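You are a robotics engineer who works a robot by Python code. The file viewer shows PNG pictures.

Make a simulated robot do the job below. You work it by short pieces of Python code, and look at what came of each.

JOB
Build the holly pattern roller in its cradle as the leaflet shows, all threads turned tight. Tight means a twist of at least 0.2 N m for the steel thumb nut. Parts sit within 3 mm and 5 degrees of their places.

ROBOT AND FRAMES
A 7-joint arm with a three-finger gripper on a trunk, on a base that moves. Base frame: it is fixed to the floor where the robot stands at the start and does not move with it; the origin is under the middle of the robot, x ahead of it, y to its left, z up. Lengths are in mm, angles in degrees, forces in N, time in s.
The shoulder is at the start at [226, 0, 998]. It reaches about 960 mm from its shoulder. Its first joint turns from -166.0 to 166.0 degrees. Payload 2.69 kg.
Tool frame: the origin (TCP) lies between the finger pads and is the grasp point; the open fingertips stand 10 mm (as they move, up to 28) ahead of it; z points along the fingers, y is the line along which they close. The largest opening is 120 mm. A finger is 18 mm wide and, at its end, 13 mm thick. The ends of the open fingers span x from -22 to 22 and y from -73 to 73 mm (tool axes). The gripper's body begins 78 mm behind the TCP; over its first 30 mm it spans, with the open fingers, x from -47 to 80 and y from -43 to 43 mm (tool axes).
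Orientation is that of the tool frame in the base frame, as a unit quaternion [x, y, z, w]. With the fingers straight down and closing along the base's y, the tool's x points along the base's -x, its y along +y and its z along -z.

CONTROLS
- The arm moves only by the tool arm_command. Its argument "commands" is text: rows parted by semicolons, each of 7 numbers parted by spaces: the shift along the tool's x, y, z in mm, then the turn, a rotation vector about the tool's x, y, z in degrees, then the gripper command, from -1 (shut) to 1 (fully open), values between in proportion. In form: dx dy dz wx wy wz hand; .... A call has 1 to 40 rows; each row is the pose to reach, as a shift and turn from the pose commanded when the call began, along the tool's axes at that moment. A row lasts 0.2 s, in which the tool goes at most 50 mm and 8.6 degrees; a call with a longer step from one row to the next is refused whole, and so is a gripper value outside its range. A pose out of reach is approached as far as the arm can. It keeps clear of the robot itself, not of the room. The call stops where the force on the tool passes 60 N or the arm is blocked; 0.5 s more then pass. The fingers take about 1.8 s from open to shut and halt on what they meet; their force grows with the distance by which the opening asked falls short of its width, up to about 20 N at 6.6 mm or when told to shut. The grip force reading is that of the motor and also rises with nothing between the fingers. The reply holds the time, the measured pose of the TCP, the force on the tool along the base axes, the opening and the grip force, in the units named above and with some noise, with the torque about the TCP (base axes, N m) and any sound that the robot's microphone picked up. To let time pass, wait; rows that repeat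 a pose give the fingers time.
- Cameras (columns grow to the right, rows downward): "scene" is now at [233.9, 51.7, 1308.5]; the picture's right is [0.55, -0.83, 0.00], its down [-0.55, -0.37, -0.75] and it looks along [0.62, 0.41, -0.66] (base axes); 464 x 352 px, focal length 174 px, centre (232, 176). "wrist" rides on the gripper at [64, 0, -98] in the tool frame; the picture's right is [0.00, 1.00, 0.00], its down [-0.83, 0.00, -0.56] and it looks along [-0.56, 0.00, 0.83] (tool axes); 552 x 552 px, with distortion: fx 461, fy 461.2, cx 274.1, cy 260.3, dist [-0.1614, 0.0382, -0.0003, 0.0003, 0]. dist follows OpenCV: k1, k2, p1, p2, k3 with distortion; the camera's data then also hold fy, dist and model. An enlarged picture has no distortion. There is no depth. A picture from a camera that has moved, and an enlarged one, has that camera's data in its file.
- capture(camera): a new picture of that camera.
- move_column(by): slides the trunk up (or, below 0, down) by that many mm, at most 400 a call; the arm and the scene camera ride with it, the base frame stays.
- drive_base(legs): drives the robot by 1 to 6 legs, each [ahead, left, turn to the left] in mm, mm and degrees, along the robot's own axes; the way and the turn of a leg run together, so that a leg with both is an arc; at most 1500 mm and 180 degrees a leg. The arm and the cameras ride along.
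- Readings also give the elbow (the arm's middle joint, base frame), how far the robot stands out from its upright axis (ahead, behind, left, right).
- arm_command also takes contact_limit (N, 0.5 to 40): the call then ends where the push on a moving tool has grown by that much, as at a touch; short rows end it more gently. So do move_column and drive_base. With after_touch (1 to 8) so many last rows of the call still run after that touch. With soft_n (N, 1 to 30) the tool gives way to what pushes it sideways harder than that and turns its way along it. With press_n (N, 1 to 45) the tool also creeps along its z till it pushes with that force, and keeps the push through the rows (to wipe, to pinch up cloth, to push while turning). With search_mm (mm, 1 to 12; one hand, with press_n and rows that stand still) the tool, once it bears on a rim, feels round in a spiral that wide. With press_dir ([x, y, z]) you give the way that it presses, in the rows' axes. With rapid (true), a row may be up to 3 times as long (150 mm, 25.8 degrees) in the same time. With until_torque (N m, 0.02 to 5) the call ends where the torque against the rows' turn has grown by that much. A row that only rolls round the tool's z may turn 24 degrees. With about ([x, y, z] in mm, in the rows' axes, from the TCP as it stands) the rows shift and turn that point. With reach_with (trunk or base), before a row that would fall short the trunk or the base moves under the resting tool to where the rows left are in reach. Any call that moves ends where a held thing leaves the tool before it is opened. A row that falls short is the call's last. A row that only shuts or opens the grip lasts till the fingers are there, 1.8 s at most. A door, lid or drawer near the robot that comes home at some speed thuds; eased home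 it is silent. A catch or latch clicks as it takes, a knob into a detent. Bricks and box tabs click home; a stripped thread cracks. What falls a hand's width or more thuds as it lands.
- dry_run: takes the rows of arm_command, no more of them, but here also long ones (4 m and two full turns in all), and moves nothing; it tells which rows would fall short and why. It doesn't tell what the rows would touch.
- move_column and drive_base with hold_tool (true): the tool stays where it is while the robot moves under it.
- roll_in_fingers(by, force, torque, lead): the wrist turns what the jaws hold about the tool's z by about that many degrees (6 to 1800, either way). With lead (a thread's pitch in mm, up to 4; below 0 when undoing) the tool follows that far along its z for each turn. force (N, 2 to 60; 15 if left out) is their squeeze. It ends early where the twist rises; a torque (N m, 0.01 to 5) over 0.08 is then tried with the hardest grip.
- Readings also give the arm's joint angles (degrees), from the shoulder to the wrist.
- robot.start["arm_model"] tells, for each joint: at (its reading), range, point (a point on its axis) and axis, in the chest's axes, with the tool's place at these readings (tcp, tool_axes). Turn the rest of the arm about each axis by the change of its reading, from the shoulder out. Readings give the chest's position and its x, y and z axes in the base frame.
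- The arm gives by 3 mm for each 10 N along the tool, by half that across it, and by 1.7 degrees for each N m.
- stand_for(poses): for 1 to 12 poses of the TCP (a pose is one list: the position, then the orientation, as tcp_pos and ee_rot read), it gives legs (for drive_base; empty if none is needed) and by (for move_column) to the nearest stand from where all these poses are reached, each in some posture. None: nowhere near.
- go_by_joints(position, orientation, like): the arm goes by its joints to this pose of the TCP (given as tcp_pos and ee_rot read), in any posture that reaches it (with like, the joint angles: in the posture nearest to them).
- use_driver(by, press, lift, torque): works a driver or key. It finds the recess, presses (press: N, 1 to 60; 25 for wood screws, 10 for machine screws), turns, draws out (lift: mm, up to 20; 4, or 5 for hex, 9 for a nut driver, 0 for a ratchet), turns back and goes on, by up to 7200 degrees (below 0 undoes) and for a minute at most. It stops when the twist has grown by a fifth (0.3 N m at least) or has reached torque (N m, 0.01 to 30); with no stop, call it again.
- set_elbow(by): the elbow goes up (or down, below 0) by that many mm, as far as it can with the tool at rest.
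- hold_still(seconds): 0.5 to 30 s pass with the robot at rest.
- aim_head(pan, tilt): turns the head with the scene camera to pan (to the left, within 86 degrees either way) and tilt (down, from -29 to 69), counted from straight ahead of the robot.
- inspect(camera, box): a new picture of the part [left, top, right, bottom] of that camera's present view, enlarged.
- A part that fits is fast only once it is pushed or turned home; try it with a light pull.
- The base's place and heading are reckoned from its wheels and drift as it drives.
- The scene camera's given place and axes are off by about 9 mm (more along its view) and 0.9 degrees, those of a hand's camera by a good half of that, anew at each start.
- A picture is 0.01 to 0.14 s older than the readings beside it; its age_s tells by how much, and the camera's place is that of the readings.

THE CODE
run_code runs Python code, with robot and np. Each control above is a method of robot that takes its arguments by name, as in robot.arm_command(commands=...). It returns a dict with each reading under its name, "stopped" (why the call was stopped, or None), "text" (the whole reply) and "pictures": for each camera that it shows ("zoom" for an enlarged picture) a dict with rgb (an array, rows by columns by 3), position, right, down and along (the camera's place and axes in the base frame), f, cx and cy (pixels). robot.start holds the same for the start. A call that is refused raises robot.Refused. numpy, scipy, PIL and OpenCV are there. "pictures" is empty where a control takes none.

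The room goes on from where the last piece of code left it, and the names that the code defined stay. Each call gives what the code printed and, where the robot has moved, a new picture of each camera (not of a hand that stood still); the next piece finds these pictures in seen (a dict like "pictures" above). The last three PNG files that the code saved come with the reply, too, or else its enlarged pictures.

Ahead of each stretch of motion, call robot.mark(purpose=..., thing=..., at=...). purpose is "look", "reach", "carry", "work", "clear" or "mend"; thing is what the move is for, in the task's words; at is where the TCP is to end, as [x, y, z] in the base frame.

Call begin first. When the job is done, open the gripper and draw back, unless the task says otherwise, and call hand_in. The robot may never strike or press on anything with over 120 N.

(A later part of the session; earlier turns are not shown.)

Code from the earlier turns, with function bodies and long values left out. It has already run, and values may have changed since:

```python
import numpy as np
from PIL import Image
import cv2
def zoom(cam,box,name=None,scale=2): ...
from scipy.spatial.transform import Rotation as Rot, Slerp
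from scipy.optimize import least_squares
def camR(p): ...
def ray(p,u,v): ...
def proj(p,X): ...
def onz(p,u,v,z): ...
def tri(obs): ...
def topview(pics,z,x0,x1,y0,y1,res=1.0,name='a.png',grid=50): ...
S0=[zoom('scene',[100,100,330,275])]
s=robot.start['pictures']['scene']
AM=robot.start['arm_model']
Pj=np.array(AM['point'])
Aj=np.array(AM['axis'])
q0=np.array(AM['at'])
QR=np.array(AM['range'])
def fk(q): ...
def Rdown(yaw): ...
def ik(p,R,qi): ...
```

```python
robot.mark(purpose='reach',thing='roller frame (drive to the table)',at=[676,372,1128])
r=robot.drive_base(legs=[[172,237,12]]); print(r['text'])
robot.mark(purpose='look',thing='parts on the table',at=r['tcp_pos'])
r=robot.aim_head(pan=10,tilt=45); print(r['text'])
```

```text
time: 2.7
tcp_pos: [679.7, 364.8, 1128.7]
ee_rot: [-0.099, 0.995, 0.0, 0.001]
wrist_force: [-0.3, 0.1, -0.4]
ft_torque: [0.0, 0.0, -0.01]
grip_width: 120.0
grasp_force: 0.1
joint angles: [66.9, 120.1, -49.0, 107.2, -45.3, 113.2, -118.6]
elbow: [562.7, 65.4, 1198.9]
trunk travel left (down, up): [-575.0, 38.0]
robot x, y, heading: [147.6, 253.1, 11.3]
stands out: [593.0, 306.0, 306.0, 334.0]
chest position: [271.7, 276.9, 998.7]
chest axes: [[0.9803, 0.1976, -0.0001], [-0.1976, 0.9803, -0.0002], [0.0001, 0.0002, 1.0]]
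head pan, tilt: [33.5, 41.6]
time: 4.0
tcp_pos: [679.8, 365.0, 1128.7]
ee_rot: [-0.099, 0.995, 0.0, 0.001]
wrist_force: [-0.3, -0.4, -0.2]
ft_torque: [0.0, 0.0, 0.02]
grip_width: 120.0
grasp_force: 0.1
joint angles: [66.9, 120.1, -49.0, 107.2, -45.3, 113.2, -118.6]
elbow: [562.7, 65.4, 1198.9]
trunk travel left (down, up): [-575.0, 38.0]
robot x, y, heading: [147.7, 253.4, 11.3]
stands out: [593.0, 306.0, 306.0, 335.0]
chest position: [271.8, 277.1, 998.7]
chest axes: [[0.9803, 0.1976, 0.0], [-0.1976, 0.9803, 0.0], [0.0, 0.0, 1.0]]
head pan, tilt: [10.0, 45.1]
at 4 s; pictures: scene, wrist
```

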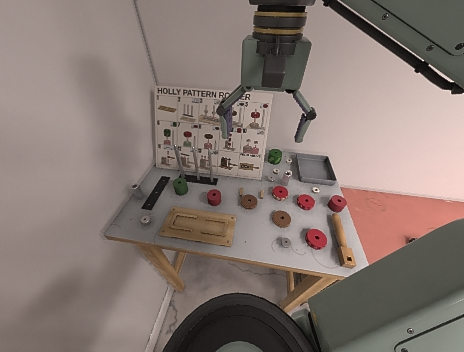

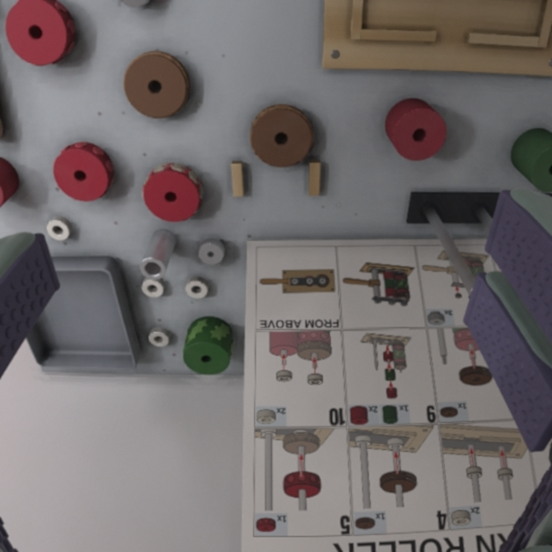

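```python
import pickle,time
def state():
    return robot.capture(camera='wrist')
def mosaic(cam,box,mag=4):
    # tiles of enlarged pictures, warped into one pinhole picture
    W,H=(464,352) if cam=='scene' else (552,552)
    f0=174.3 if cam=='scene' else 461.
    tw,th=W/mag,H/mag
    nx=max(1,int(np.ceil((box[2]-box[0]-tw)/(tw*0.85)))+1); ny=max(1,int(np.ceil((box[3]-box[1]-th)/(th*0.85)))+1)
    tiles=[]
    for y in np.linspace(box[1],max(box[1],box[3]-th),ny):
        for x in np.linspace(box[0],max(box[0],box[2]-tw),nx):
            x_=min(x,W-tw);y_=min(y,H-th)
            tiles.append(zoom(cam,[x_,y_,x_+tw,y_+th]))
    f=f0*mag
    ex=np.array([[-t['cx']/t['f'],-t['cy']/t['f'],(W-1-t['cx'])/t['f'],(H-1-t['cy'])/t['f']] for t in tiles])
    x0,y0=ex[:,0].min(),ex[:,1].min();x1,y1=ex[:,2].max(),ex[:,3].max()
    w_,h_=int((x1-x0)*f),int((y1-y0)*f);cx,cy=-x0*f,-y0*f
    acc=np.zeros((h_,w_,3));ws=np.zeros((h_,w_))
    wt=np.outer(np.minimum(np.arange(H),np.arange(H)[::-1])+.01,np.minimum(np.arange(W),np.arange(W)[::-1])+.01).astype(np.float32)
    for t in tiles:
        k=f/t['f'];M=np.array([[k,0,cx-k*t['cx']],[0,k,cy-k*t['cy']]])
        ww=cv2.warpAffine(wt,M,(w_,h_));acc+=cv2.warpAffine(t['rgb'].astype(np.float32),M,(w_,h_),flags=cv2.INTER_CUBIC,borderMode=cv2.BORDER_REPLICATE)*ww[...,None];ws+=ww
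    p={k:np.mean([t[k] for t in tiles],0) for k in('position','right','down','along')}
    p.update(rgb=np.clip(acc/np.maximum(ws,1e-6)[...,None],0,255).astype(np.uint8),f=f,cx=cx,cy=cy,cam=cam)
    p['sd']=np.std([t['position'] for t in tiles],0)
    return p
def show(p,box=None,name='a.png',scale=None,marks=None,grid=None,gain=1.0):
    im=p['rgb'] if isinstance(p,dict) else p
    if box is None: box=[0,0,im.shape[1],im.shape[0]]
    box=[int(b) for b in box]
    if scale is None: scale=min(1200/(box[2]-box[0]),1000/(box[3]-box[1]))
    M=np.array([[scale,0,-box[0]*scale],[0,scale,-box[1]*scale]],float)
    o=cv2.warpAffine(im,M,(int((box[2]-box[0])*scale),int((box[3]-box[1])*scale)),flags=cv2.INTER_CUBIC if scale>=1 else cv2.INTER_AREA)
    if gain!=1: o=np.clip(255*(o/255.)**(1/gain),0,255).astype(np.uint8)
    if grid:
        for g in range(int(np.ceil(box[0]/grid))*grid,box[2],grid):
            c_=int((g-box[0])*scale);o[::6,c_]=(0,0,255);cv2.putText(o,str(g),(c_+2,12),0,0.4,(0,0,255),1)
        for g in range(int(np.ceil(box[1]/grid))*grid,box[3],grid):
            c_=int((g-box[1])*scale);o[c_,::6]=(0,0,255);cv2.putText(o,str(g),(2,c_-2),0,0.4,(0,0,255),1)
    if marks is not None:
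        for m in np.atleast_2d(marks):
            if np.all(np.abs(m)<1e5): cv2.circle(o,(int(round((m[0]-box[0])*scale*8)),int(round((m[1]-box[1])*scale*8))),10,(0,255,255),-1,cv2.LINE_AA,3)
    if name: Image.fromarray(o).save(name)
    return o
t0=time.time()
S1=mosaic('scene',[100,120,365,272],6)
W1=mosaic('wrist',[0,0,552,552],3)
print(time.time()-t0,S1['rgb'].shape,W1['rgb'].shape,S1['sd'],W1['sd'])
r=state();print(r['text'])
show(S1,[0,0,800,900],'a.png',1.25);show(S1,[790,0,1590,900],'b.png',1.25);show(W1,None,'c.png',0.6)
```

```text
13.634327173233032 (911, 1589, 3) (1875, 1891, 3) [0. 0. 0.] [0. 0. 0.]
taken
at 4 s; pictures: a.png, b.png, c.png
```

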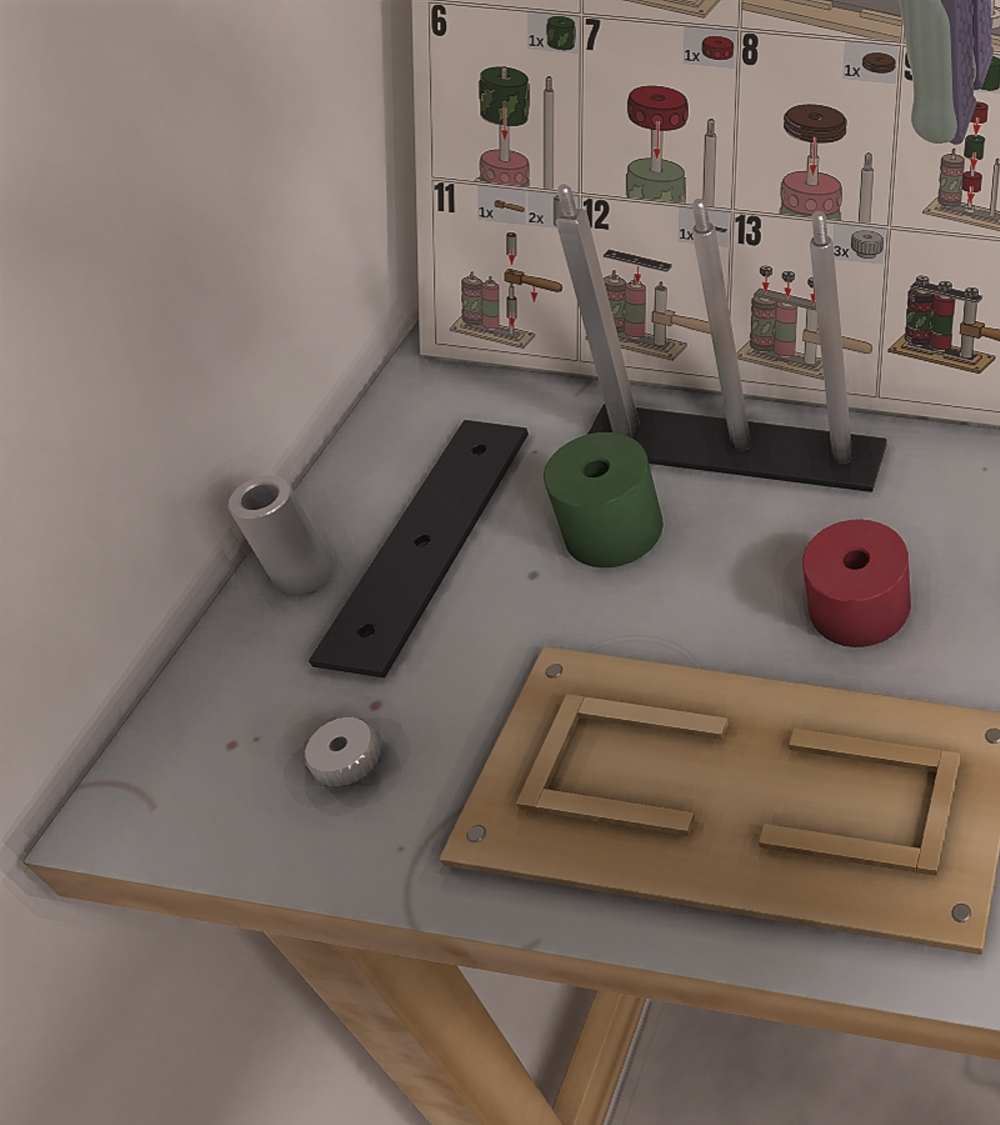

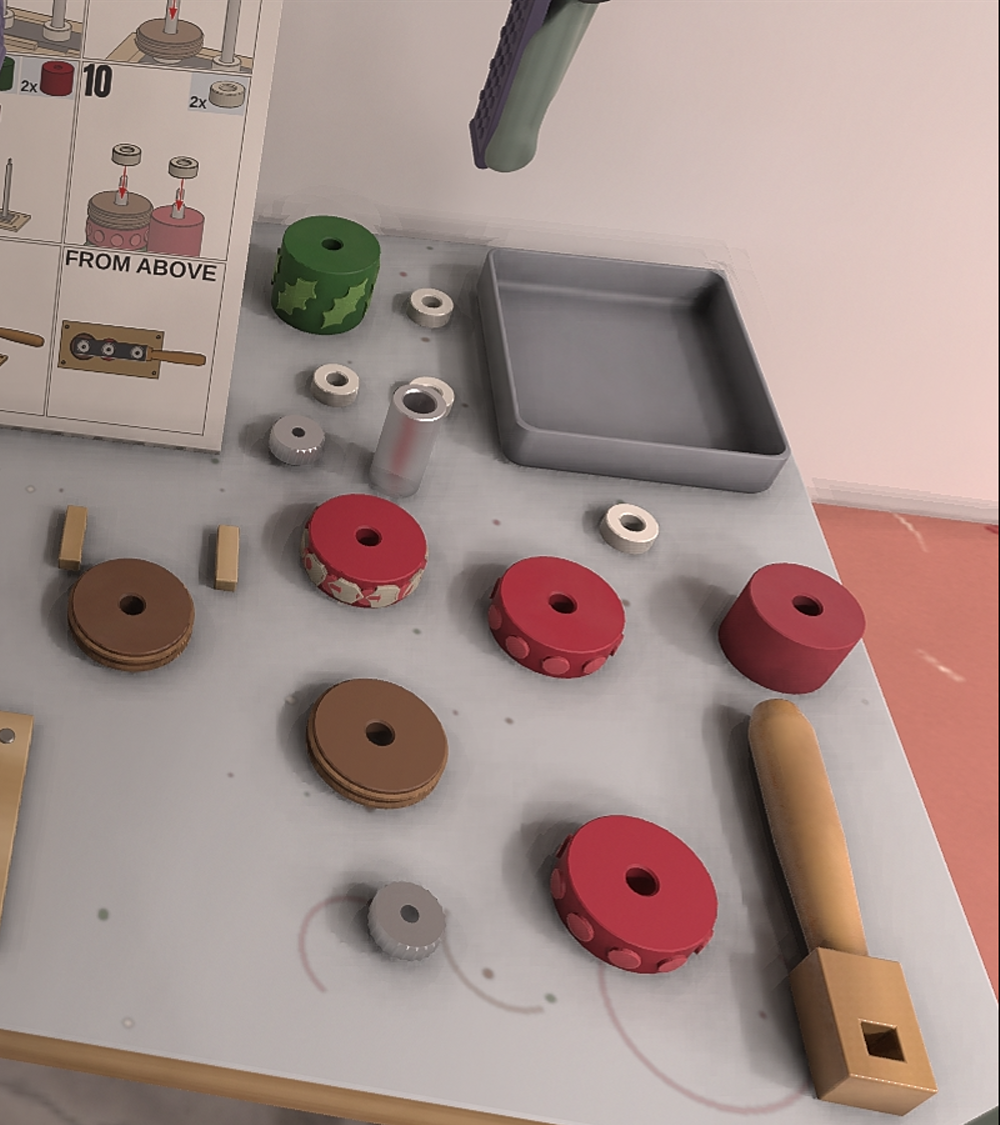

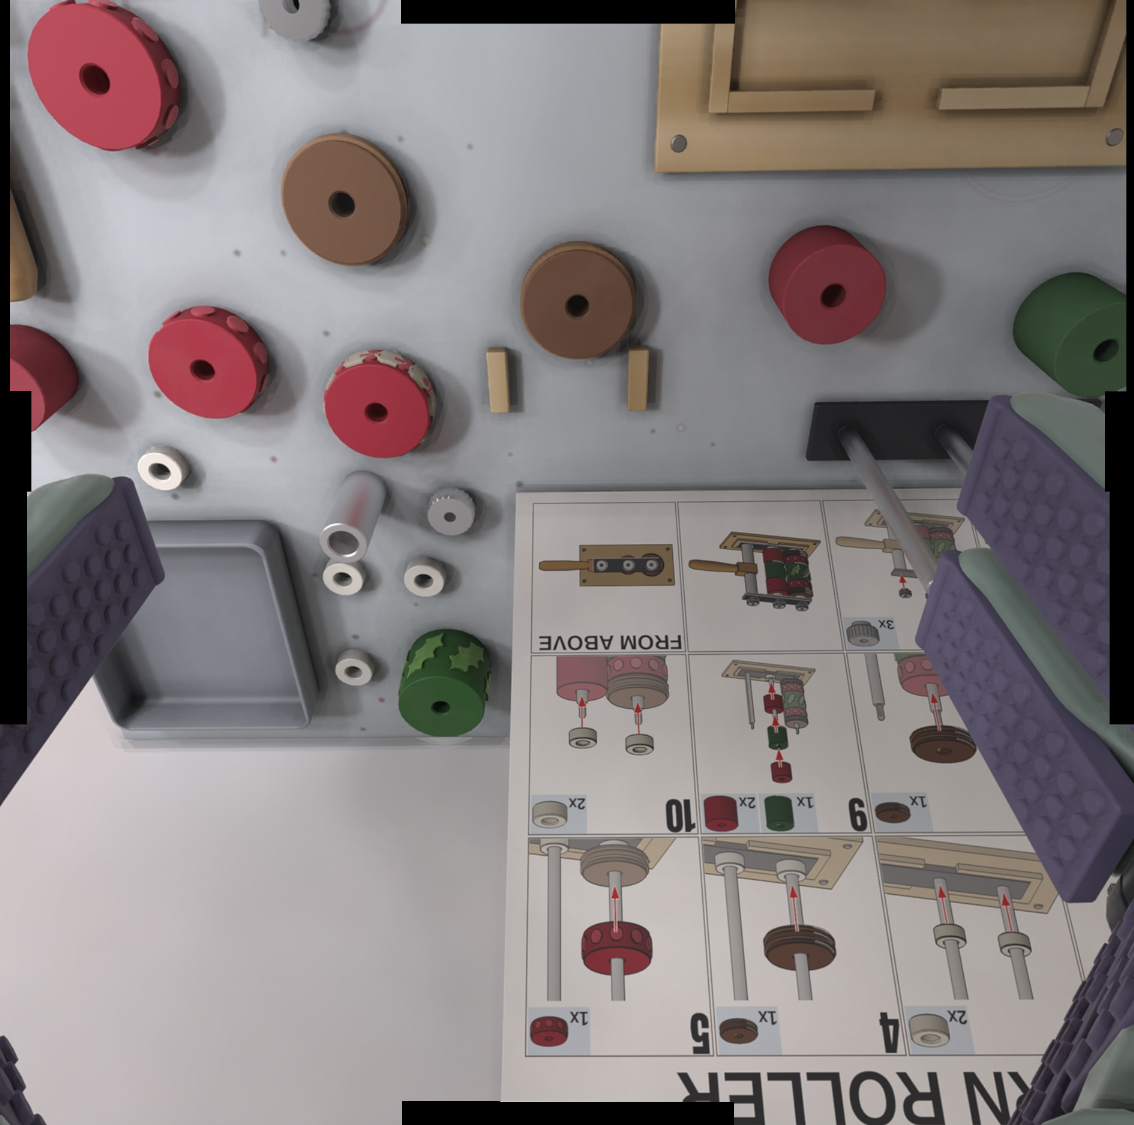

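```python
WL=mosaic('wrist',[245,235,530,545],5)
im=WL['rgb'][::-1,::-1].copy(); print(im.shape)
show(im,[0,0,im.shape[1],im.shape[0]//2+100],'a.png')
show(im,[0,im.shape[0]//2-100,im.shape[1],im.shape[0]],'b.png')
WP=mosaic('wrist',[40,140,240,380],6)
show(WP['rgb'][::-1,::-1].copy(),None,'c.png')
```

```text
(1750, 1622, 3)
at 4 s; pictures: a.png, b.png, c.png
```

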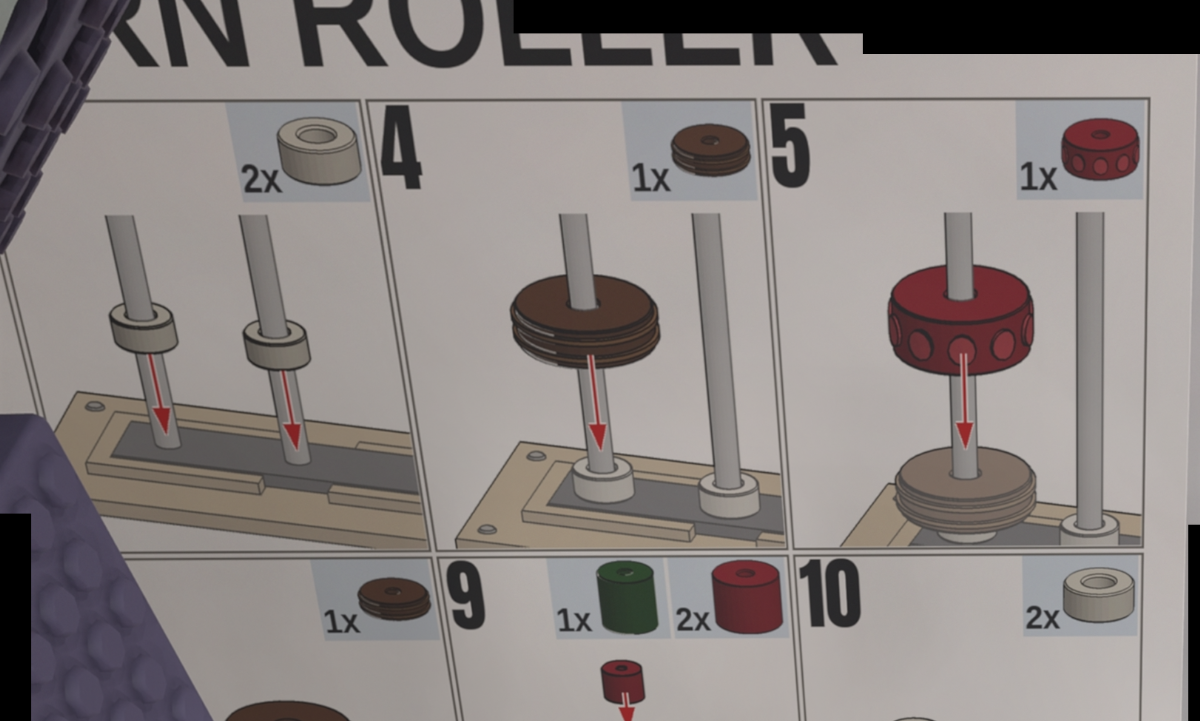

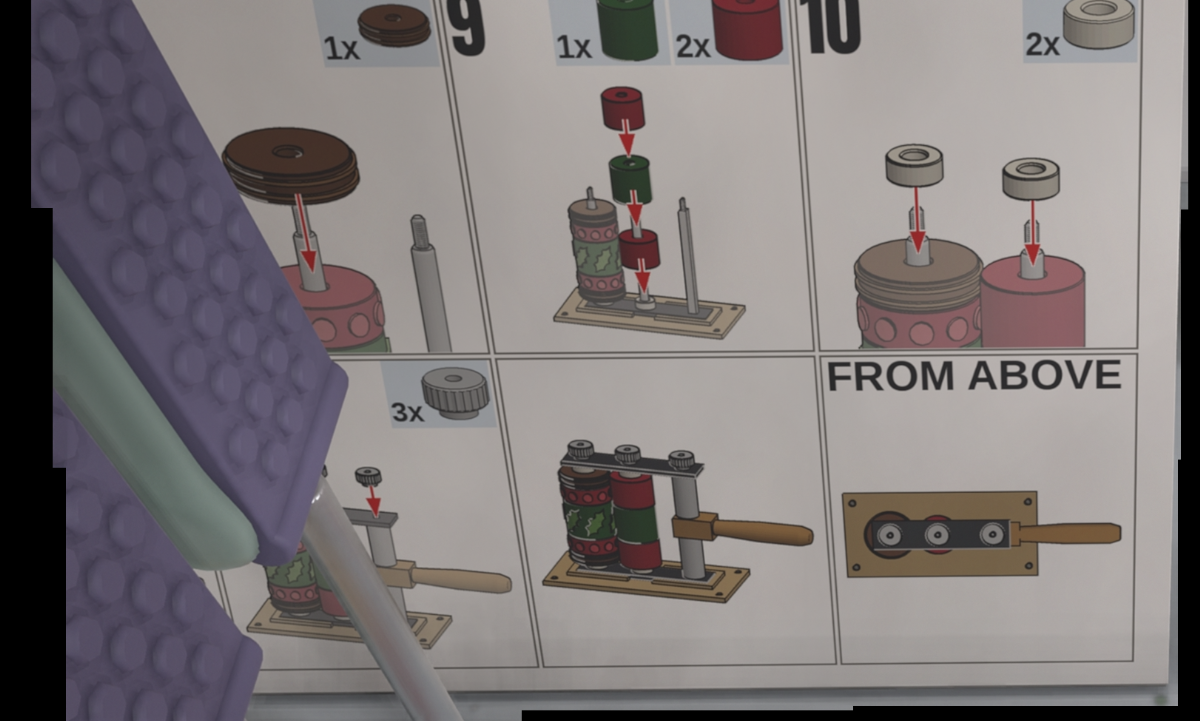

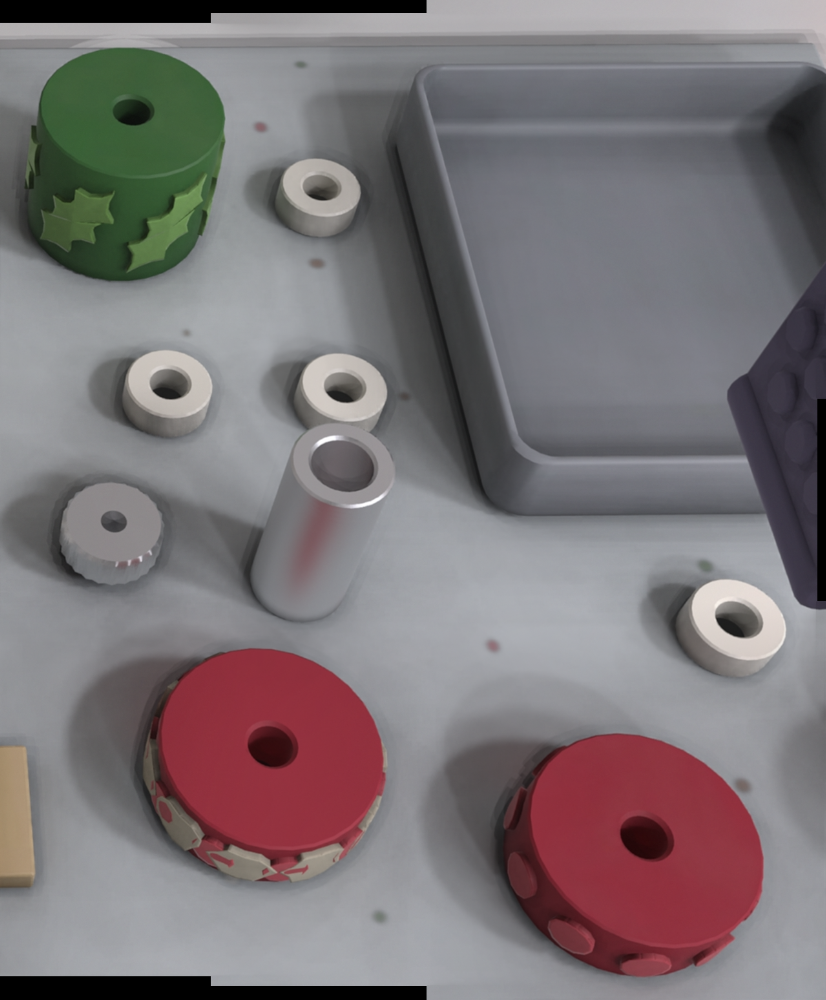

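```python
from scipy import ndimage as ndi
CAL={'wrist':np.zeros(6),'scene':np.zeros(6)}
def cor(p,d=None,e=None):
    # picture with corrected camera pose
    if d is None: d=CAL[p['cam']]
    if e is None: e=p.get('e',np.zeros(6))
    R=camR(p);U,_,Vt=np.linalg.svd(R);R=U@Vt
    R2=Rot.from_rotvec(np.radians(d[3:]+e[3:])).as_matrix()@R
    q=dict(p);q['position']=np.array(p['position'])+(d[:3]+e[:3])@R;q['right'],q['down'],q['along']=R2
    return q
def samp(p,P):
    uv=proj(p,P.reshape(-1,3))
    if 'fl' not in p: p['fl']=cv2.GaussianBlur(p['rgb'].astype(np.float32),(0,0),0.8)
    return np.stack([ndi.map_coordinates(p['fl'][...,c],[uv[:,1],uv[:,0]],order=1,mode='nearest') for c in range(3)],-1).reshape(P.shape[:-1]+(3,))
def prep(p):
    p['fl']=cv2.GaussianBlur(p['rgb'].astype(np.float32),(0,0),0.8);return p
def circfit(p,c,r,w=1.5,arc=(0,360),fixr=False,n=90,it=3,sign=0):
    # fit a level circle at height c[2] to colour edges; returns centre, radius, rms, share of inliers
    c=np.array(c,float)
    for k in range(it):
        a=np.radians(np.linspace(arc[0],arc[1],n,endpoint=False));ww=w if k==0 else max(w*0.5,0.5)
        rr=r+np.linspace(-ww,ww,41);D=np.stack([np.cos(a),np.sin(a),0*a],1)
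        I=samp(p,c+D[:,None,:]*rr[None,:,None]);G=ndi.gaussian_filter1d(I,1.2,axis=1,order=1,mode='nearest')
        g=np.linalg.norm(G,axis=2) if sign==0 else sign*G.sum(2)
        j=np.clip(g.argmax(1),1,39);i=np.arange(n);den=g[i,j-1]-2*g[i,j]+g[i,j+1]
        off=np.clip(np.where(np.abs(den)>1e-9,0.5*(g[i,j-1]-g[i,j+1])/np.where(np.abs(den)>1e-9,den,1),0),-1,1)
        E=c[:2]+D[:,:2]*(rr[j]+off*(rr[1]-rr[0]))[:,None];wt=np.clip(g[i,j]/np.median(g[i,j]),0.1,1)
        f=lambda x:(np.linalg.norm(E-x[:2],axis=1)-(r if fixr else x[2]))*wt
        s_=least_squares(f,np.r_[c[:2],r],loss='cauchy',f_scale=0.15);c[:2]=s_.x[:2]
        if not fixr:r=s_.x[2]
    res=np.abs(s_.fun);return c,r,float(np.median(res)),float((res<0.3).mean())
def blob(p,c,R=5):
    c=np.array(c,float)
    for k in range(3):
        g=np.linspace(-R,R,41);X,Y=np.meshgrid(g,g);I=samp(p,c+np.stack([X,Y,0*X],-1)).sum(2)
        rr=np.hypot(X,Y);m=(rr>R*0.75)&(rr<=R);A=np.stack([X,Y,0*X+1],-1)
        bg=A@np.linalg.lstsq(A[m],I[m],rcond=None)[0];d=(bg-I)*(rr<R*0.85);wt=np.clip(d-0.35*d.max(),0,None)
        c[:2]+=[(wt*X).sum()/wt.sum(),(wt*Y).sum()/wt.sum()]
    return c,d.max()
prep(S1);prep(W1)
A_=lambda x,y:(x/1.25,y/1.25);B_=lambda x,y:(790+x/1.25,y/1.25);C_=lambda x,y:(x/.6,y/.6)
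cl={'berry1':(B_(642,881),C_(95,79)),'brownR':(B_(380,733),C_(342,203)),'brownL':(B_(132,605),C_(577,305)),'redL':(A_(856,558),C_(833,294)),'green':(A_(596,467),C_(1105,348)),
'berry2':(B_(563,603),C_(202,369)),'dirty':(B_(368,537),C_(376,412)),'wD':(B_(632,523),C_(160,470)),'sleeveR':(B_(420,402),C_(343,543)),'nutB':(B_(298,432),C_(450,517)),
'wB':(B_(336,379),C_(423,578)),'wA':(B_(431,302),C_(354,670)),'holly':(B_(332,244),C_(440,707)),'scrBR':(A_(993,735),C_(679,143)),'scrBL':(A_(554,670),C_(1114,137)),
's1':(B_(230,774),C_(469,146)),'s2':(B_(509,720),C_(237,252)),'s3':(B_(455,713),C_(283,252)),'s4':(B_(416,631),C_(326,333)),'s5':(B_(496,522),C_(274,459)),'s6':(B_(215,460),C_(520,484)),'s7':(B_(222,490),C_(511,454)),'s8':(B_(403,273),C_(382,700)),'s9':(B_(426,339),C_(354,638)),'s10':(B_(61,490),C_(653,431))}
for n,(a,b) in cl.items(): print(n,*tri([(S1,*a),(W1,*b)]))
```

```text
berry1 [693.07 165.65 820.57] [5.8, 5.8]
brownR [725.93 270.87 812.7 ] [5.4, 5.4]
brownL [754.98 391.06 806.43] [5.1, 5.1]
redL [718.48 509.89 827.95] [4.3, 4.3]
green [715.01 647.2  838.37] [3.8, 3.8]
berry2 [820.65 205.61 820.86] [5.6, 5.6]
dirty [830.83 295.54 815.62] [5.5, 5.5]
wD [893.32 176.07 811.44] [5.6, 5.6]
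sleeveR [893.89 289.   852.79] [5.3, 5.3]
nutB [896.75 343.17 807.27] [5.3, 5.3]
wB [945.06 332.38 807.91] [5.5, 5.5]
wA [1032.4   294.04  808.12] [5.3, 5.3]
holly [1027.39  356.33  836.03] [5.4, 5.4]
scrBR [671.21 422.34 800.7 ] [4.9, 4.9]
scrBL [628.47 621.77 800.01] [3.8, 3.8]
s1 [692.28 325.78 796.81] [5.7, 5.7]
s2 [763.45 217.57 799.47] [5.7, 5.7]
s3 [759.57 239.95 797.52] [5.8, 5.8]
s4 [798.77 263.14 796.95] [5.8, 5.8]
s5 [882.28 236.32 797.36] [5.7, 5.7]
s6 [876.86 381.45 789.42] [5.0, 5.0]
s7 [857.51 372.53 789.07] [4.9, 4.9]
s8 [1072.36  313.83  794.17] [5.3, 5.3]
s9 [1016.89  290.56  793.1 ] [5.9, 5.9]
s10 [828.19 452.58 785.47] [4.5, 4.5]
at 4 s; pictures: none, as the robot has not moved
```

```python
VIEWS={'S1':S1,'W1':W1}; OBS={}; PT={}
RAD={'berry1':29,'berry2':29,'dirty':29,'brownR':29,'brownL':29,'redL':25,'redR':25,'green':25,'holly':29,'wA':12,'wB':12,'wC':12,'wD':12,'sleeveR':12,'sleeveL':12}
for n,(a,b) in cl.items():
    PT[n]=tri([(S1,*a),(W1,*b)])[0]; OBS[('S1',n)]=np.array(a); OBS[('W1',n)]=np.array(b)
ZT=795.
isspot=lambda n:n[0]=='s' and n[1:].isdigit()
def ba(verbose=True,se=(0.15,0.03),so=0.12):
    global ZT
    names=[n for n in PT if sum((v,n) in OBS for v in VIEWS)>=2];vs=list(VIEWS);ni={n:i for i,n in enumerate(names)}
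    x0=np.r_[CAL['wrist'],CAL['scene'],ZT,np.concatenate([VIEWS[v].get('e',np.zeros(6)) for v in vs]),np.concatenate([PT[n] for n in names])]
    per={v:[n for n in names if (v,n) in OBS] for v in vs};uv={v:np.array([OBS[(v,n)] for n in per[v]]) for v in vs};ix={v:[ni[n] for n in per[v]] for v in vs}
    sp=[ni[n] for n in names if isspot(n)]
    def f(x,det=False):
        E=x[13:13+6*len(vs)].reshape(-1,6);P=x[13+6*len(vs):].reshape(-1,3);o=[];dd={}
        for k,v in enumerate(vs):
            if not per[v]: continue
            p=cor(VIEWS[v],x[:6] if VIEWS[v]['cam']=='wrist' else x[6:12],E[k]);Q=P[ix[v]]
            dep=(Q-p['position'])@p['along'];rs=(proj(p,Q)-uv[v])*(dep/p['f'])[:,None];dd[v]=rs
            o.append((rs/(so*np.maximum(dep/300,0.7))[:,None]).ravel())
        if det:return dd
        o+=[x[:3]/3.5/2,x[3:6]/0.35/2,x[6:9]/7/2,x[9:12]/0.55/2,(E[:,:3]/se[0]).ravel(),(E[:,3:]/se[1]).ravel(),(P[sp,2]-x[12])/0.05]
        return np.concatenate(o)
    r=least_squares(f,x0,loss='soft_l1',f_scale=2.0,x_scale='jac',max_nfev=60);x=r.x
    CAL['wrist']=x[:6].copy();CAL['scene']=x[6:12].copy();ZT=x[12]
    for k,v in enumerate(vs):VIEWS[v]['e']=x[13+6*k:19+6*k].copy()
    for n in names:PT[n]=x[13+6*len(vs)+3*ni[n]:][:3].copy()
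    if verbose:
        sd=np.sqrt(np.diag(np.linalg.pinv(r.jac.T@r.jac)))
        print('wrist',x[:6],'sd',sd[:6]);print('scene',x[6:12],'ZT',round(ZT,2),round(sd[12],2))
        for v,rs in f(x,True).items():
            e=np.linalg.norm(rs,axis=1);print(v,len(e),'med',np.median(e).round(2),'e',VIEWS[v]['e'],[(per[v][i],round(float(e[i]),1)) for i in np.where(e>0.6)[0]])
ba(so=0.6)
def refine(v,names=None,w=1.5,verbose=True,R=5):
    p=cor(VIEWS[v]);H,W=p['rgb'].shape[:2];out=[]
    for n in (names or list(PT)):
        X=PT[n];rad=RAD.get(n,4)
        if (X-p['position'])@p['along']<30: continue
        uv=proj(p,X+np.array([[rad,0,0],[-rad,0,0],[0,rad,0],[0,-rad,0]])*1.1)
        if uv.min()<3 or uv[:,0].max()>W-3 or uv[:,1].max()>H-3:
            continue
        if isspot(n):
            c,d=blob(p,X,R);ok=d>12 and d<200 and np.linalg.norm(c-X)<R*0.6;out.append((n,(c-X)[:2].round(1).tolist(),int(d),ok))
        else:
            c,r_,m,sh=circfit(p,X,rad,w);ok=sh>0.7 and abs(r_-rad)<0.06*rad+0.3;out.append((n,(c-X)[:2].round(1).tolist(),round(r_,2),round(sh,2),ok))
        if ok:OBS[(v,n)]=proj(p,c)[0]
        else:OBS.pop((v,n),None)
    if verbose:
        for o in out:print(v,*o)
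c1=cor(S1)
for n in PT: print(n,PT[n],round(PT[n][2]-ZT,1))
for n,uv in dict(r1=(841,458),r2=(739,444),r3=(626,428),c1=(872,486),c2=(886,438),c3=(606,407)).items(): print(n,onz(c1,*A_(*uv),ZT+4))
b=onz(c1,*A_(739,444),ZT+4)
for h in (150,160,170,180): print(h,proj(c1,b+[0,0,h])*1.25)
print('leaflet',onz(c1,*A_(421,356),ZT),onz(c1,*B_(220,452),ZT))
print(tri([(c1,*B_(254,72)),(cor(W1),*C_(527,834))]))
```

```text
wrist [ 1.48 -0.1   0.11  0.03 -0.04 -0.15] sd [6.41 6.57 6.74 0.61 0.58 0.59]
scene [ 5.96  0.23 -1.09 -0.26 -0.2   0.34] ZT 804.28 29.06
S1 25 med 0.21 e [ 0.  0. -0. -0. -0.  0.] [('green', 0.6)]
W1 25 med 0.09 e [ 0. -0.  0.  0. -0. -0.] []
berry1 [693.94 163.9  824.57] 20.3
brownR [725.53 269.   819.37] 15.1
brownL [751.68 387.13 818.41] 14.1
redL [714.85 502.04 841.92] 37.6
green [711.11 634.51 852.51] 48.2
berry2 [820.97 203.62 825.02] 20.7
dirty [828.3  293.46 823.89] 19.6
wD [894.6  173.65 814.34] 10.1
sleeveR [891.53 286.94 859.36] 55.1
nutB [890.04 340.35 819.71] 15.4
wB [937.77 329.74 819.92] 15.6
wA [1027.07  292.02  816.96] 12.7
holly [1015.24  353.08  850.1 ] 45.8
scrBR [670.28 417.87 811.52] 7.2
scrBL [628.18 612.   812.27] 8.0
s1 [692.07 323.15 804.28] 0.0
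s2 [763.72 215.67 804.28] 0.0
s3 [758.98 238.3  804.28] -0.0
s4 [797.48 261.27 804.28] -0.0
s5 [880.52 234.69 804.28] -0.0
s6 [869.04 377.56 804.28] 0.0
s7 [850.04 368.91 804.28] -0.0
s8 [1065.28  311.53  804.28] 0.0
s9 [1009.74  288.68  804.28] -0.0
s10 [819.29 445.74 804.28] -0.0
r1 [796.31 552.48 808.28]
r2 [785.43 606.78 808.28]
r3 [773.45 668.4  808.28]
c1 [784.46 529.07 808.28]
c2 [818.34 536.85 808.28]
c3 [783.15 687.24 808.28]
150 [[695.63 209.69]]
160 [[692.18 191.01]]
170 [[688.63 171.87]]
180 [[685.   152.25]]
leaflet [782.61 810.63 804.28] [875.89 376.47 804.28]
(array([948.82, 402.31, 984.17]), [0.3, 0.3])
at 4 s; pictures: none, as the robot has not moved
```

```python
from scipy.interpolate import CubicSpline
ST={}
def upd(r):
    ST['r']=r;ST['p']=np.array(r['tcp_pos'],float);ST['R']=Rot.from_quat(r['ee_rot']).as_matrix();ST['w']=r['grip_width']
def brief(r):
    keys=['time','tcp_pos','ee_rot','wrist_force','ft_torque','grip_width','grasp_force','joint angles','chest position']
    known=keys+['elbow','trunk travel left (down, up)','robot x, y, heading','stands out','chest axes','head pan, tilt']
    extra=[l for l in r['text'].split('\n') if l.split(':')[0] not in known]
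    print(' | '.join(f"{k}={r[k]}" for k in keys if k in r),'| stopped=',r['stopped'],*extra)
r=robot.hold_still(seconds=0.5) if False else None
ST.update(p=np.array([679.8,365.0,1128.7]),R=Rot.from_quat([-0.099,0.995,0,0.001]).as_matrix(),w=120.)
CMD={'p':ST['p'].copy(),'R':ST['R'].copy(),'g':1.0}
G=lambda w:float(np.clip(w/60.-1,-1,1))
def Rt(yaw,lean=0): return Rdown(yaw)@Rot.from_euler('y',lean,degrees=True).as_matrix()
def rows_of(poses):
    out=[]
    for p,R,g in poses:
        d=CMD['R'].T@(np.array(p)-CMD['p']);w=np.degrees(Rot.from_matrix(CMD['R'].T@R).as_rotvec())
        out.append(' '.join(f'{v:.3f}' for v in np.r_[d,w,g]))
    return '; '.join(out)
def send(poses,quiet=False,**kw):
    r=robot.arm_command(commands=rows_of(poses),**kw);upd(r)
    if r['stopped'] or any(k in kw for k in('press_n','soft_n')):
        CMD.update(p=ST['p'].copy(),R=ST['R'].copy(),g=poses[-1][2])
    else: CMD.update(p=np.array(poses[-1][0],float),R=poses[-1][1].copy(),g=poses[-1][2])
    if not quiet: brief(r)
    return r
def path(pts,R=None,g=None,v=40,w=7.5,rs=(0,1),gs=(0,1),spin=None,blend=35,nmin=3):
    # smooth path from the commanded pose through pts; corners rounded; turn and grip change on the way
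    P=[CMD['p']]+[np.array(p,float) for p in pts];R0=CMD['R'];g0=CMD['g']
    if R is None:R=R0
    if g is None:g=g0
    D=[P[0]]
    for i in range(1,len(P)-1):
        a,b,c=P[i-1],P[i],P[i+1];la,lc=np.linalg.norm(b-a),np.linalg.norm(c-b)
        A=b+(a-b)/max(la,1e-6)*min(blend,la*(0.9 if i==1 else .5));C=b+(c-b)/max(lc,1e-6)*min(blend,lc*(0.9 if i==len(P)-2 else .5))
        D+=[(1-t)**2*A+2*t*(1-t)*b+t*t*C for t in np.linspace(0,1,12)]
    D=np.array(D+[P[-1]]);L=np.r_[0,np.cumsum(np.linalg.norm(np.diff(D,axis=0),axis=1)+1e-9)]
    Z=lambda a:Rot.from_euler('z',a,degrees=True).as_matrix()
    if spin is None:
        spin=(np.degrees(np.arctan2(R[1,1],R[0,1])-np.arctan2(R0[1,1],R0[0,1]))+180)%360-180
    rv=Rot.from_matrix(R0.T@Z(-spin)@R).as_rotvec()
    def ease(t,a=0.25):
        t=np.clip(t,0,1);k=1/(1-a)
        return np.where(t<a,k*t*t/(2*a),np.where(t>1-a,1-k*(1-t)**2/(2*a),k*(t-a/2)))
    for n in range(nmin,200):
        t=np.arange(0,n+1)/n;s_=ease(t)*L[-1];pp=np.stack([np.interp(s_,L,D[:,k]) for k in range(3)],1)
        u=ease((t-rs[0])/(rs[1]-rs[0]),0.15);RR=[Z(spin*x)@R0@Rot.from_rotvec(rv*x).as_matrix() for x in u]
        if np.linalg.norm(np.diff(pp,axis=0),axis=1).max()<=v and max(np.degrees(Rot.from_matrix(RR[i].T@RR[i+1]).magnitude()) for i in range(n))<=w:break
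    gg=g0+(g-g0)*np.clip((t-gs[0])/(gs[1]-gs[0]),0,1)
    return [(pp[i],RR[i],gg[i]) for i in range(1,n+1)]
def go(pts,R=None,g=None,dry=False,kw={},**k):
    ps=path(pts,R,g,**k)
    if dry:
        print(len(ps),robot.dry_run(commands=rows_of(ps[:40]))['text']);return ps
    while len(ps)>40:
        r=send(ps[:40],**kw);ps=ps[40:]
        if r['stopped']:return r
    return send(ps,**kw)
def wview(name,mag=2,box=[0,0,552,552]):
    p=prep(mosaic('wrist',box,mag));p['tcp']=ST['p'].copy();p['R']=ST['R'].copy();p['w']=ST['w']
    if name:VIEWS[name]=p
    return p
W1['tcp']=ST['p'].copy();W1['R']=ST['R'].copy()
tgt=np.array([787,609,1030.])
go([tgt],Rt(191.2,15),G(40),dry=True)
robot.mark(purpose='reach',thing='roller frame',at=tgt.tolist())
r=go([tgt],Rt(191.2,15),G(40),v=35)
W2=wview('W2',3);show(W2,None,'a.png',0.6)
```

```text
10 every row is in reach
time=6.5 | tcp_pos=[786.3, 609.4, 1029.3] | ee_rot=[-0.1, 0.986, -0.015, -0.131] | wrist_force=[-0.4, 0.5, -0.3] | ft_torque=[-0.03, 0.0, -0.01] | grip_width=39.7 | grasp_force=0.0 | joint angles=[15.4, 115.4, -83.8, 69.3, -54.1, 111.8, -117.8] | chest position=[271.8, 277.1, 998.4] | stopped= None joints allow a turn about the tool's z of: [290.0, -50.0]
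at 7 s; pictures: scene, wrist, a.png
```

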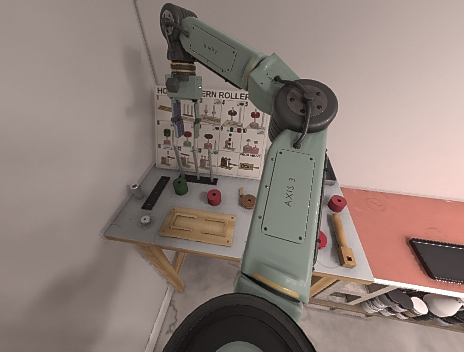

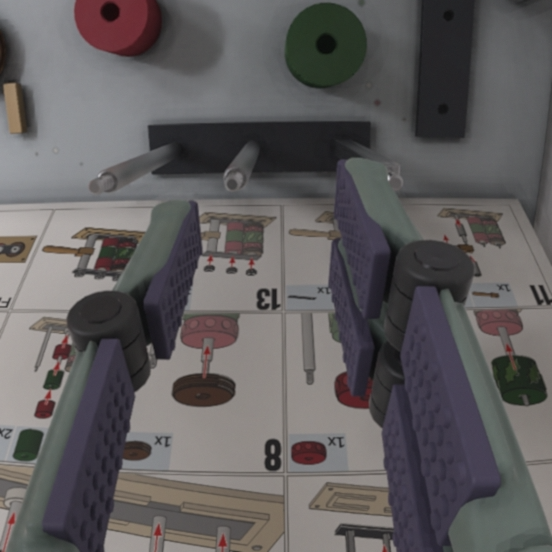

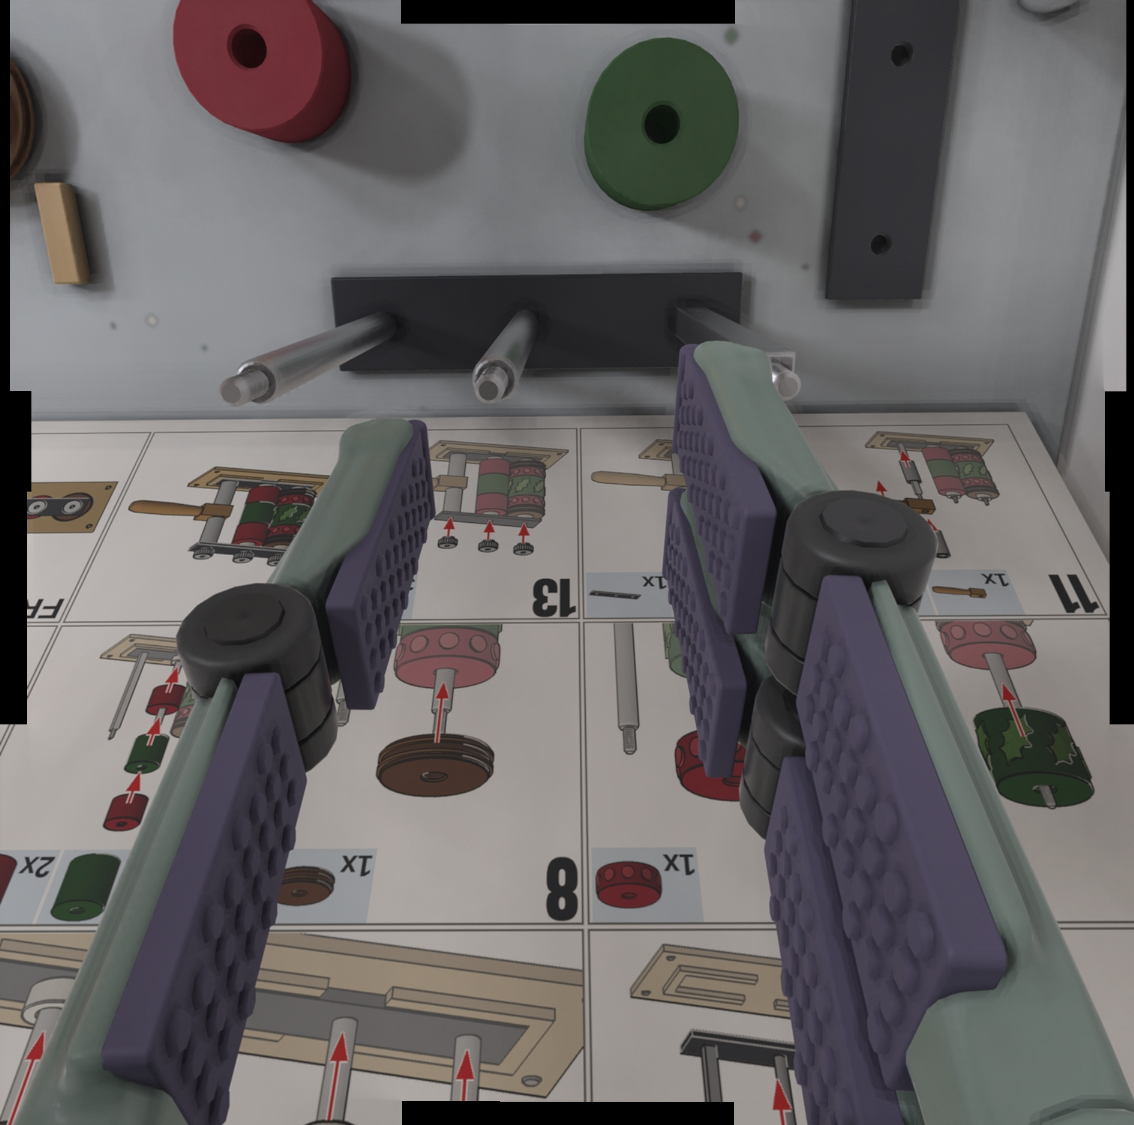

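```python
S2=prep(mosaic('scene',[150,65,227,190],6));show(S2,None,'a.png')
show(W2,[330,420,1400,720],'b.png',1.1,grid=50,gain=1.5)
show(S1,[420,130,730,400],'c.png',3.5,grid=20,gain=1.4)
add={'ph2':{'S1':A_(422,540),'W2':C_(902,54)},'ph3':{'S1':A_(479,449),'W2':C_(880,244)},'redL':{'W2':C_(246,47)},'green':{'W2':C_(662,124)},'s10':{'W2':C_(113,325)},
's11':{'S1':A_(532,575),'W2':C_(731,35)},'s12':{'W1':C_(713,443),'W2':C_(204,347)},'wspot':{'W1':C_(681,427),'W2':C_(152,320),'S1':B_(31,489)},
't1':{'S1':A_(820.5,215.5),'W2':C_(235,392)},'t2':{'S1':A_(698.5,203),'W2':C_(488,388)},'t3':{'S1':A_(564.5,188),'W2':C_(787,384)},
'L1':{'W1':C_(833,652),'W2':C_(24,621)}}
add.pop('L1')
def addobs(add):
    for n,d in add.items():
        for v,uv in d.items():OBS[(v,n)]=np.array(uv,float)
        if n not in PT:PT[n]=tri([(cor(VIEWS[v]),*OBS[(v,n)]) for v in VIEWS if (v,n) in OBS])[0]
addobs(add);ba(so=0.4)
for n in ['t1','t2','t3','redL','green','ph2','ph3']:print(n,PT[n],PT[n][2]-ZT)
```

```text
wrist [ 1.15 -3.32  0.12 -0.06  0.47 -0.41] sd [6.34 5.41 5.36 0.38 0.23 0.34]
scene [ 5.42 -0.39  6.33 -0.21 -0.71  0.21] ZT 819.06 5.03
S1 32 med 0.24 e [ 0. -0.  0. -0. -0.  0.] [('green', 0.6)]
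W1 27 med 0.11 e [-0.01  0.    0.    0.    0.    0.  ] []
W2 11 med 0.07 e [ 0.01 -0.   -0.   -0.   -0.   -0.  ] []
t1 [788.78 539.52 969.59] 150.52560498387356
t2 [777.52 590.48 970.38] 151.3178513699395
t3 [764.87 649.67 970.51] 151.4454735421699
redL [710.06 492.99 853.19] 34.13448217157372
green [707.59 621.6  861.94] 42.87971441122113
ph2 [665.73 698.31 824.16] 5.095999130276823
ph3 [724.84 710.14 823.91] 4.848506632655813
at 7 s; pictures: a.png, b.png, c.png
```

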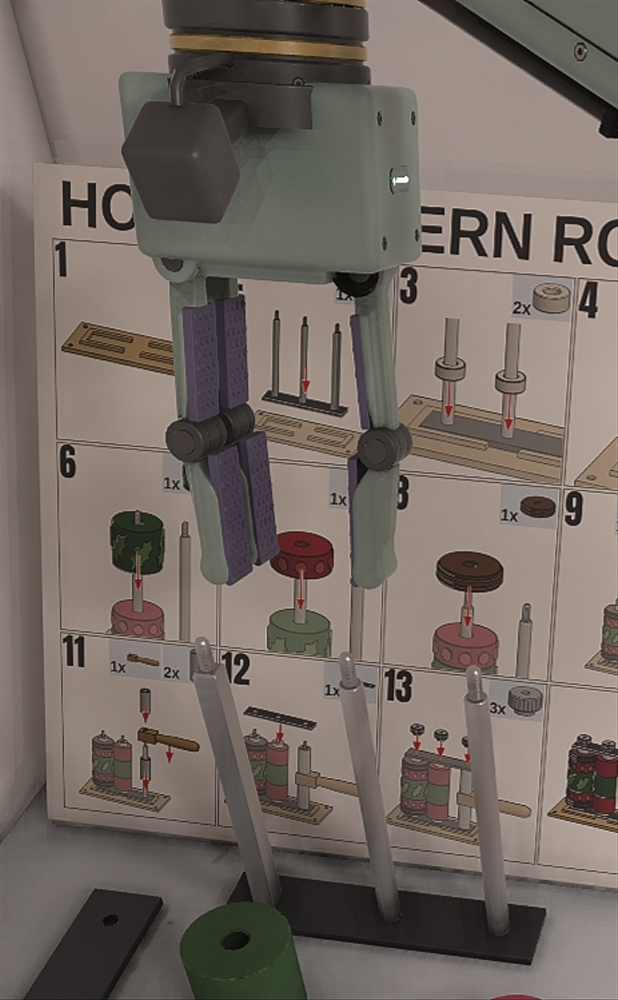

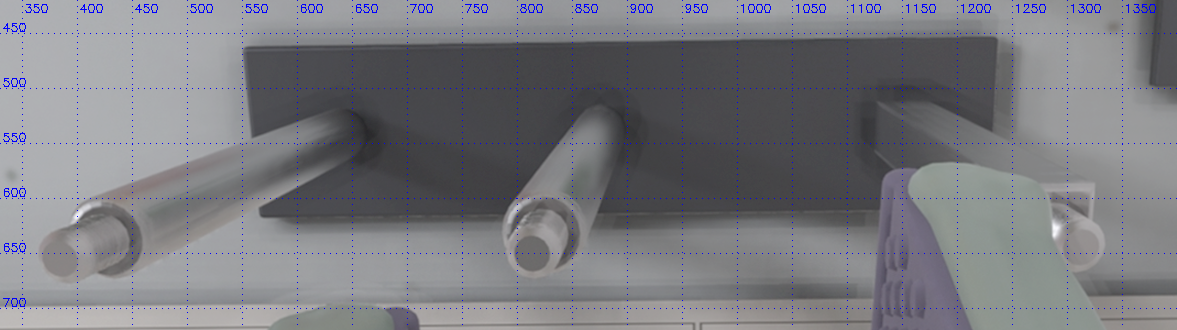

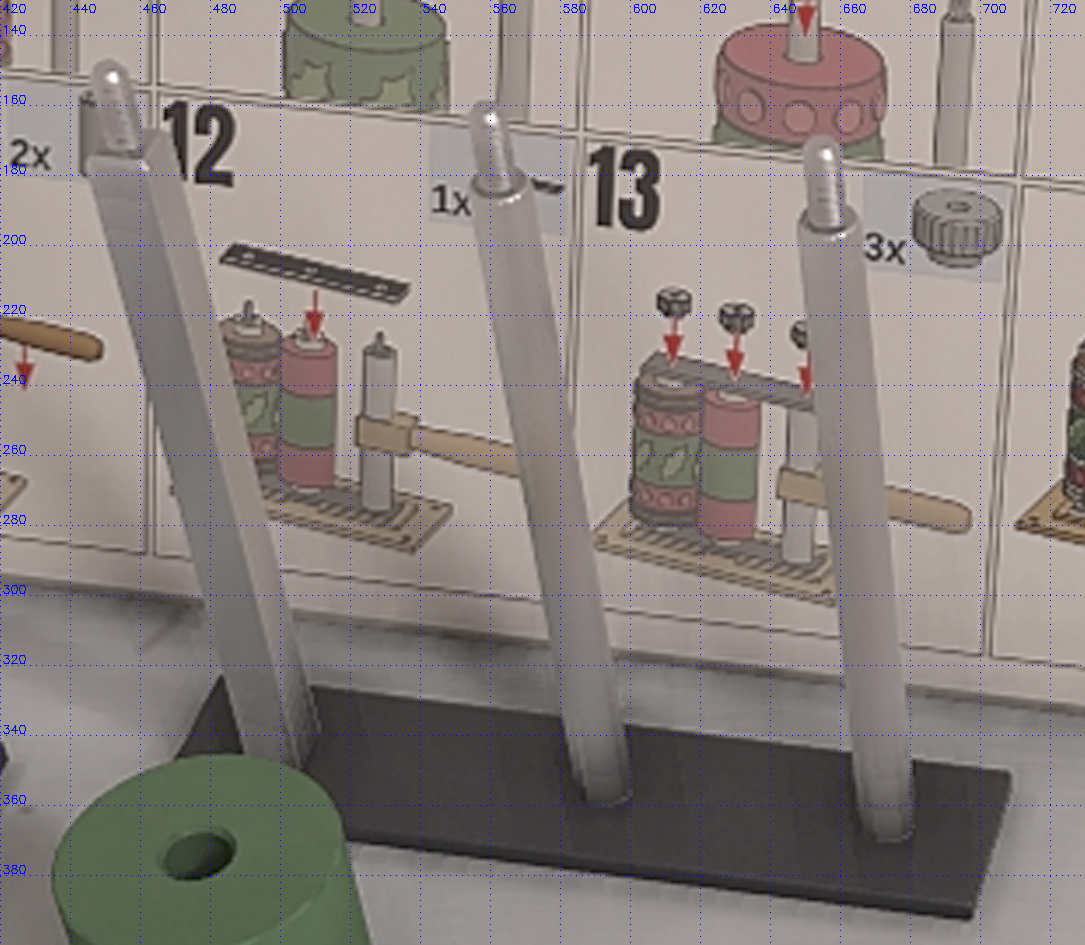

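```python
def toolpts(p,X): return proj(cor(p),p['tcp']+np.array(X,float)@p['R'].T)
def padpts(w,zt,L=40):
    return [[x,y,z] for z in(zt,zt-L) for x,y in[(22,w/2),(4,w/2),(-4,w/2),(-22,w/2),(9,-w/2),(-9,-w/2)]]
a=show(W1,[1480,620,1890,1540],None,1.1,toolpts(W1,padpts(120,10)),50,1.6)
b=show(W1,[0,620,410,1540],None,1.1,toolpts(W1,padpts(120,10)),50,1.6)
Image.fromarray(np.hstack([b,a])).save('a.png')
show(W2,[480,540,1340,1340],'b.png',1.3,toolpts(W2,padpts(39.7,28)),50,1.6)
show(S2,[100,280,360,470],'c.png',4,proj(cor(S2),W2['tcp']+np.array(padpts(39.7,28))@W2['R'].T),20,1.5)
```

```text
at 7 s; pictures: a.png, b.png, c.png
```

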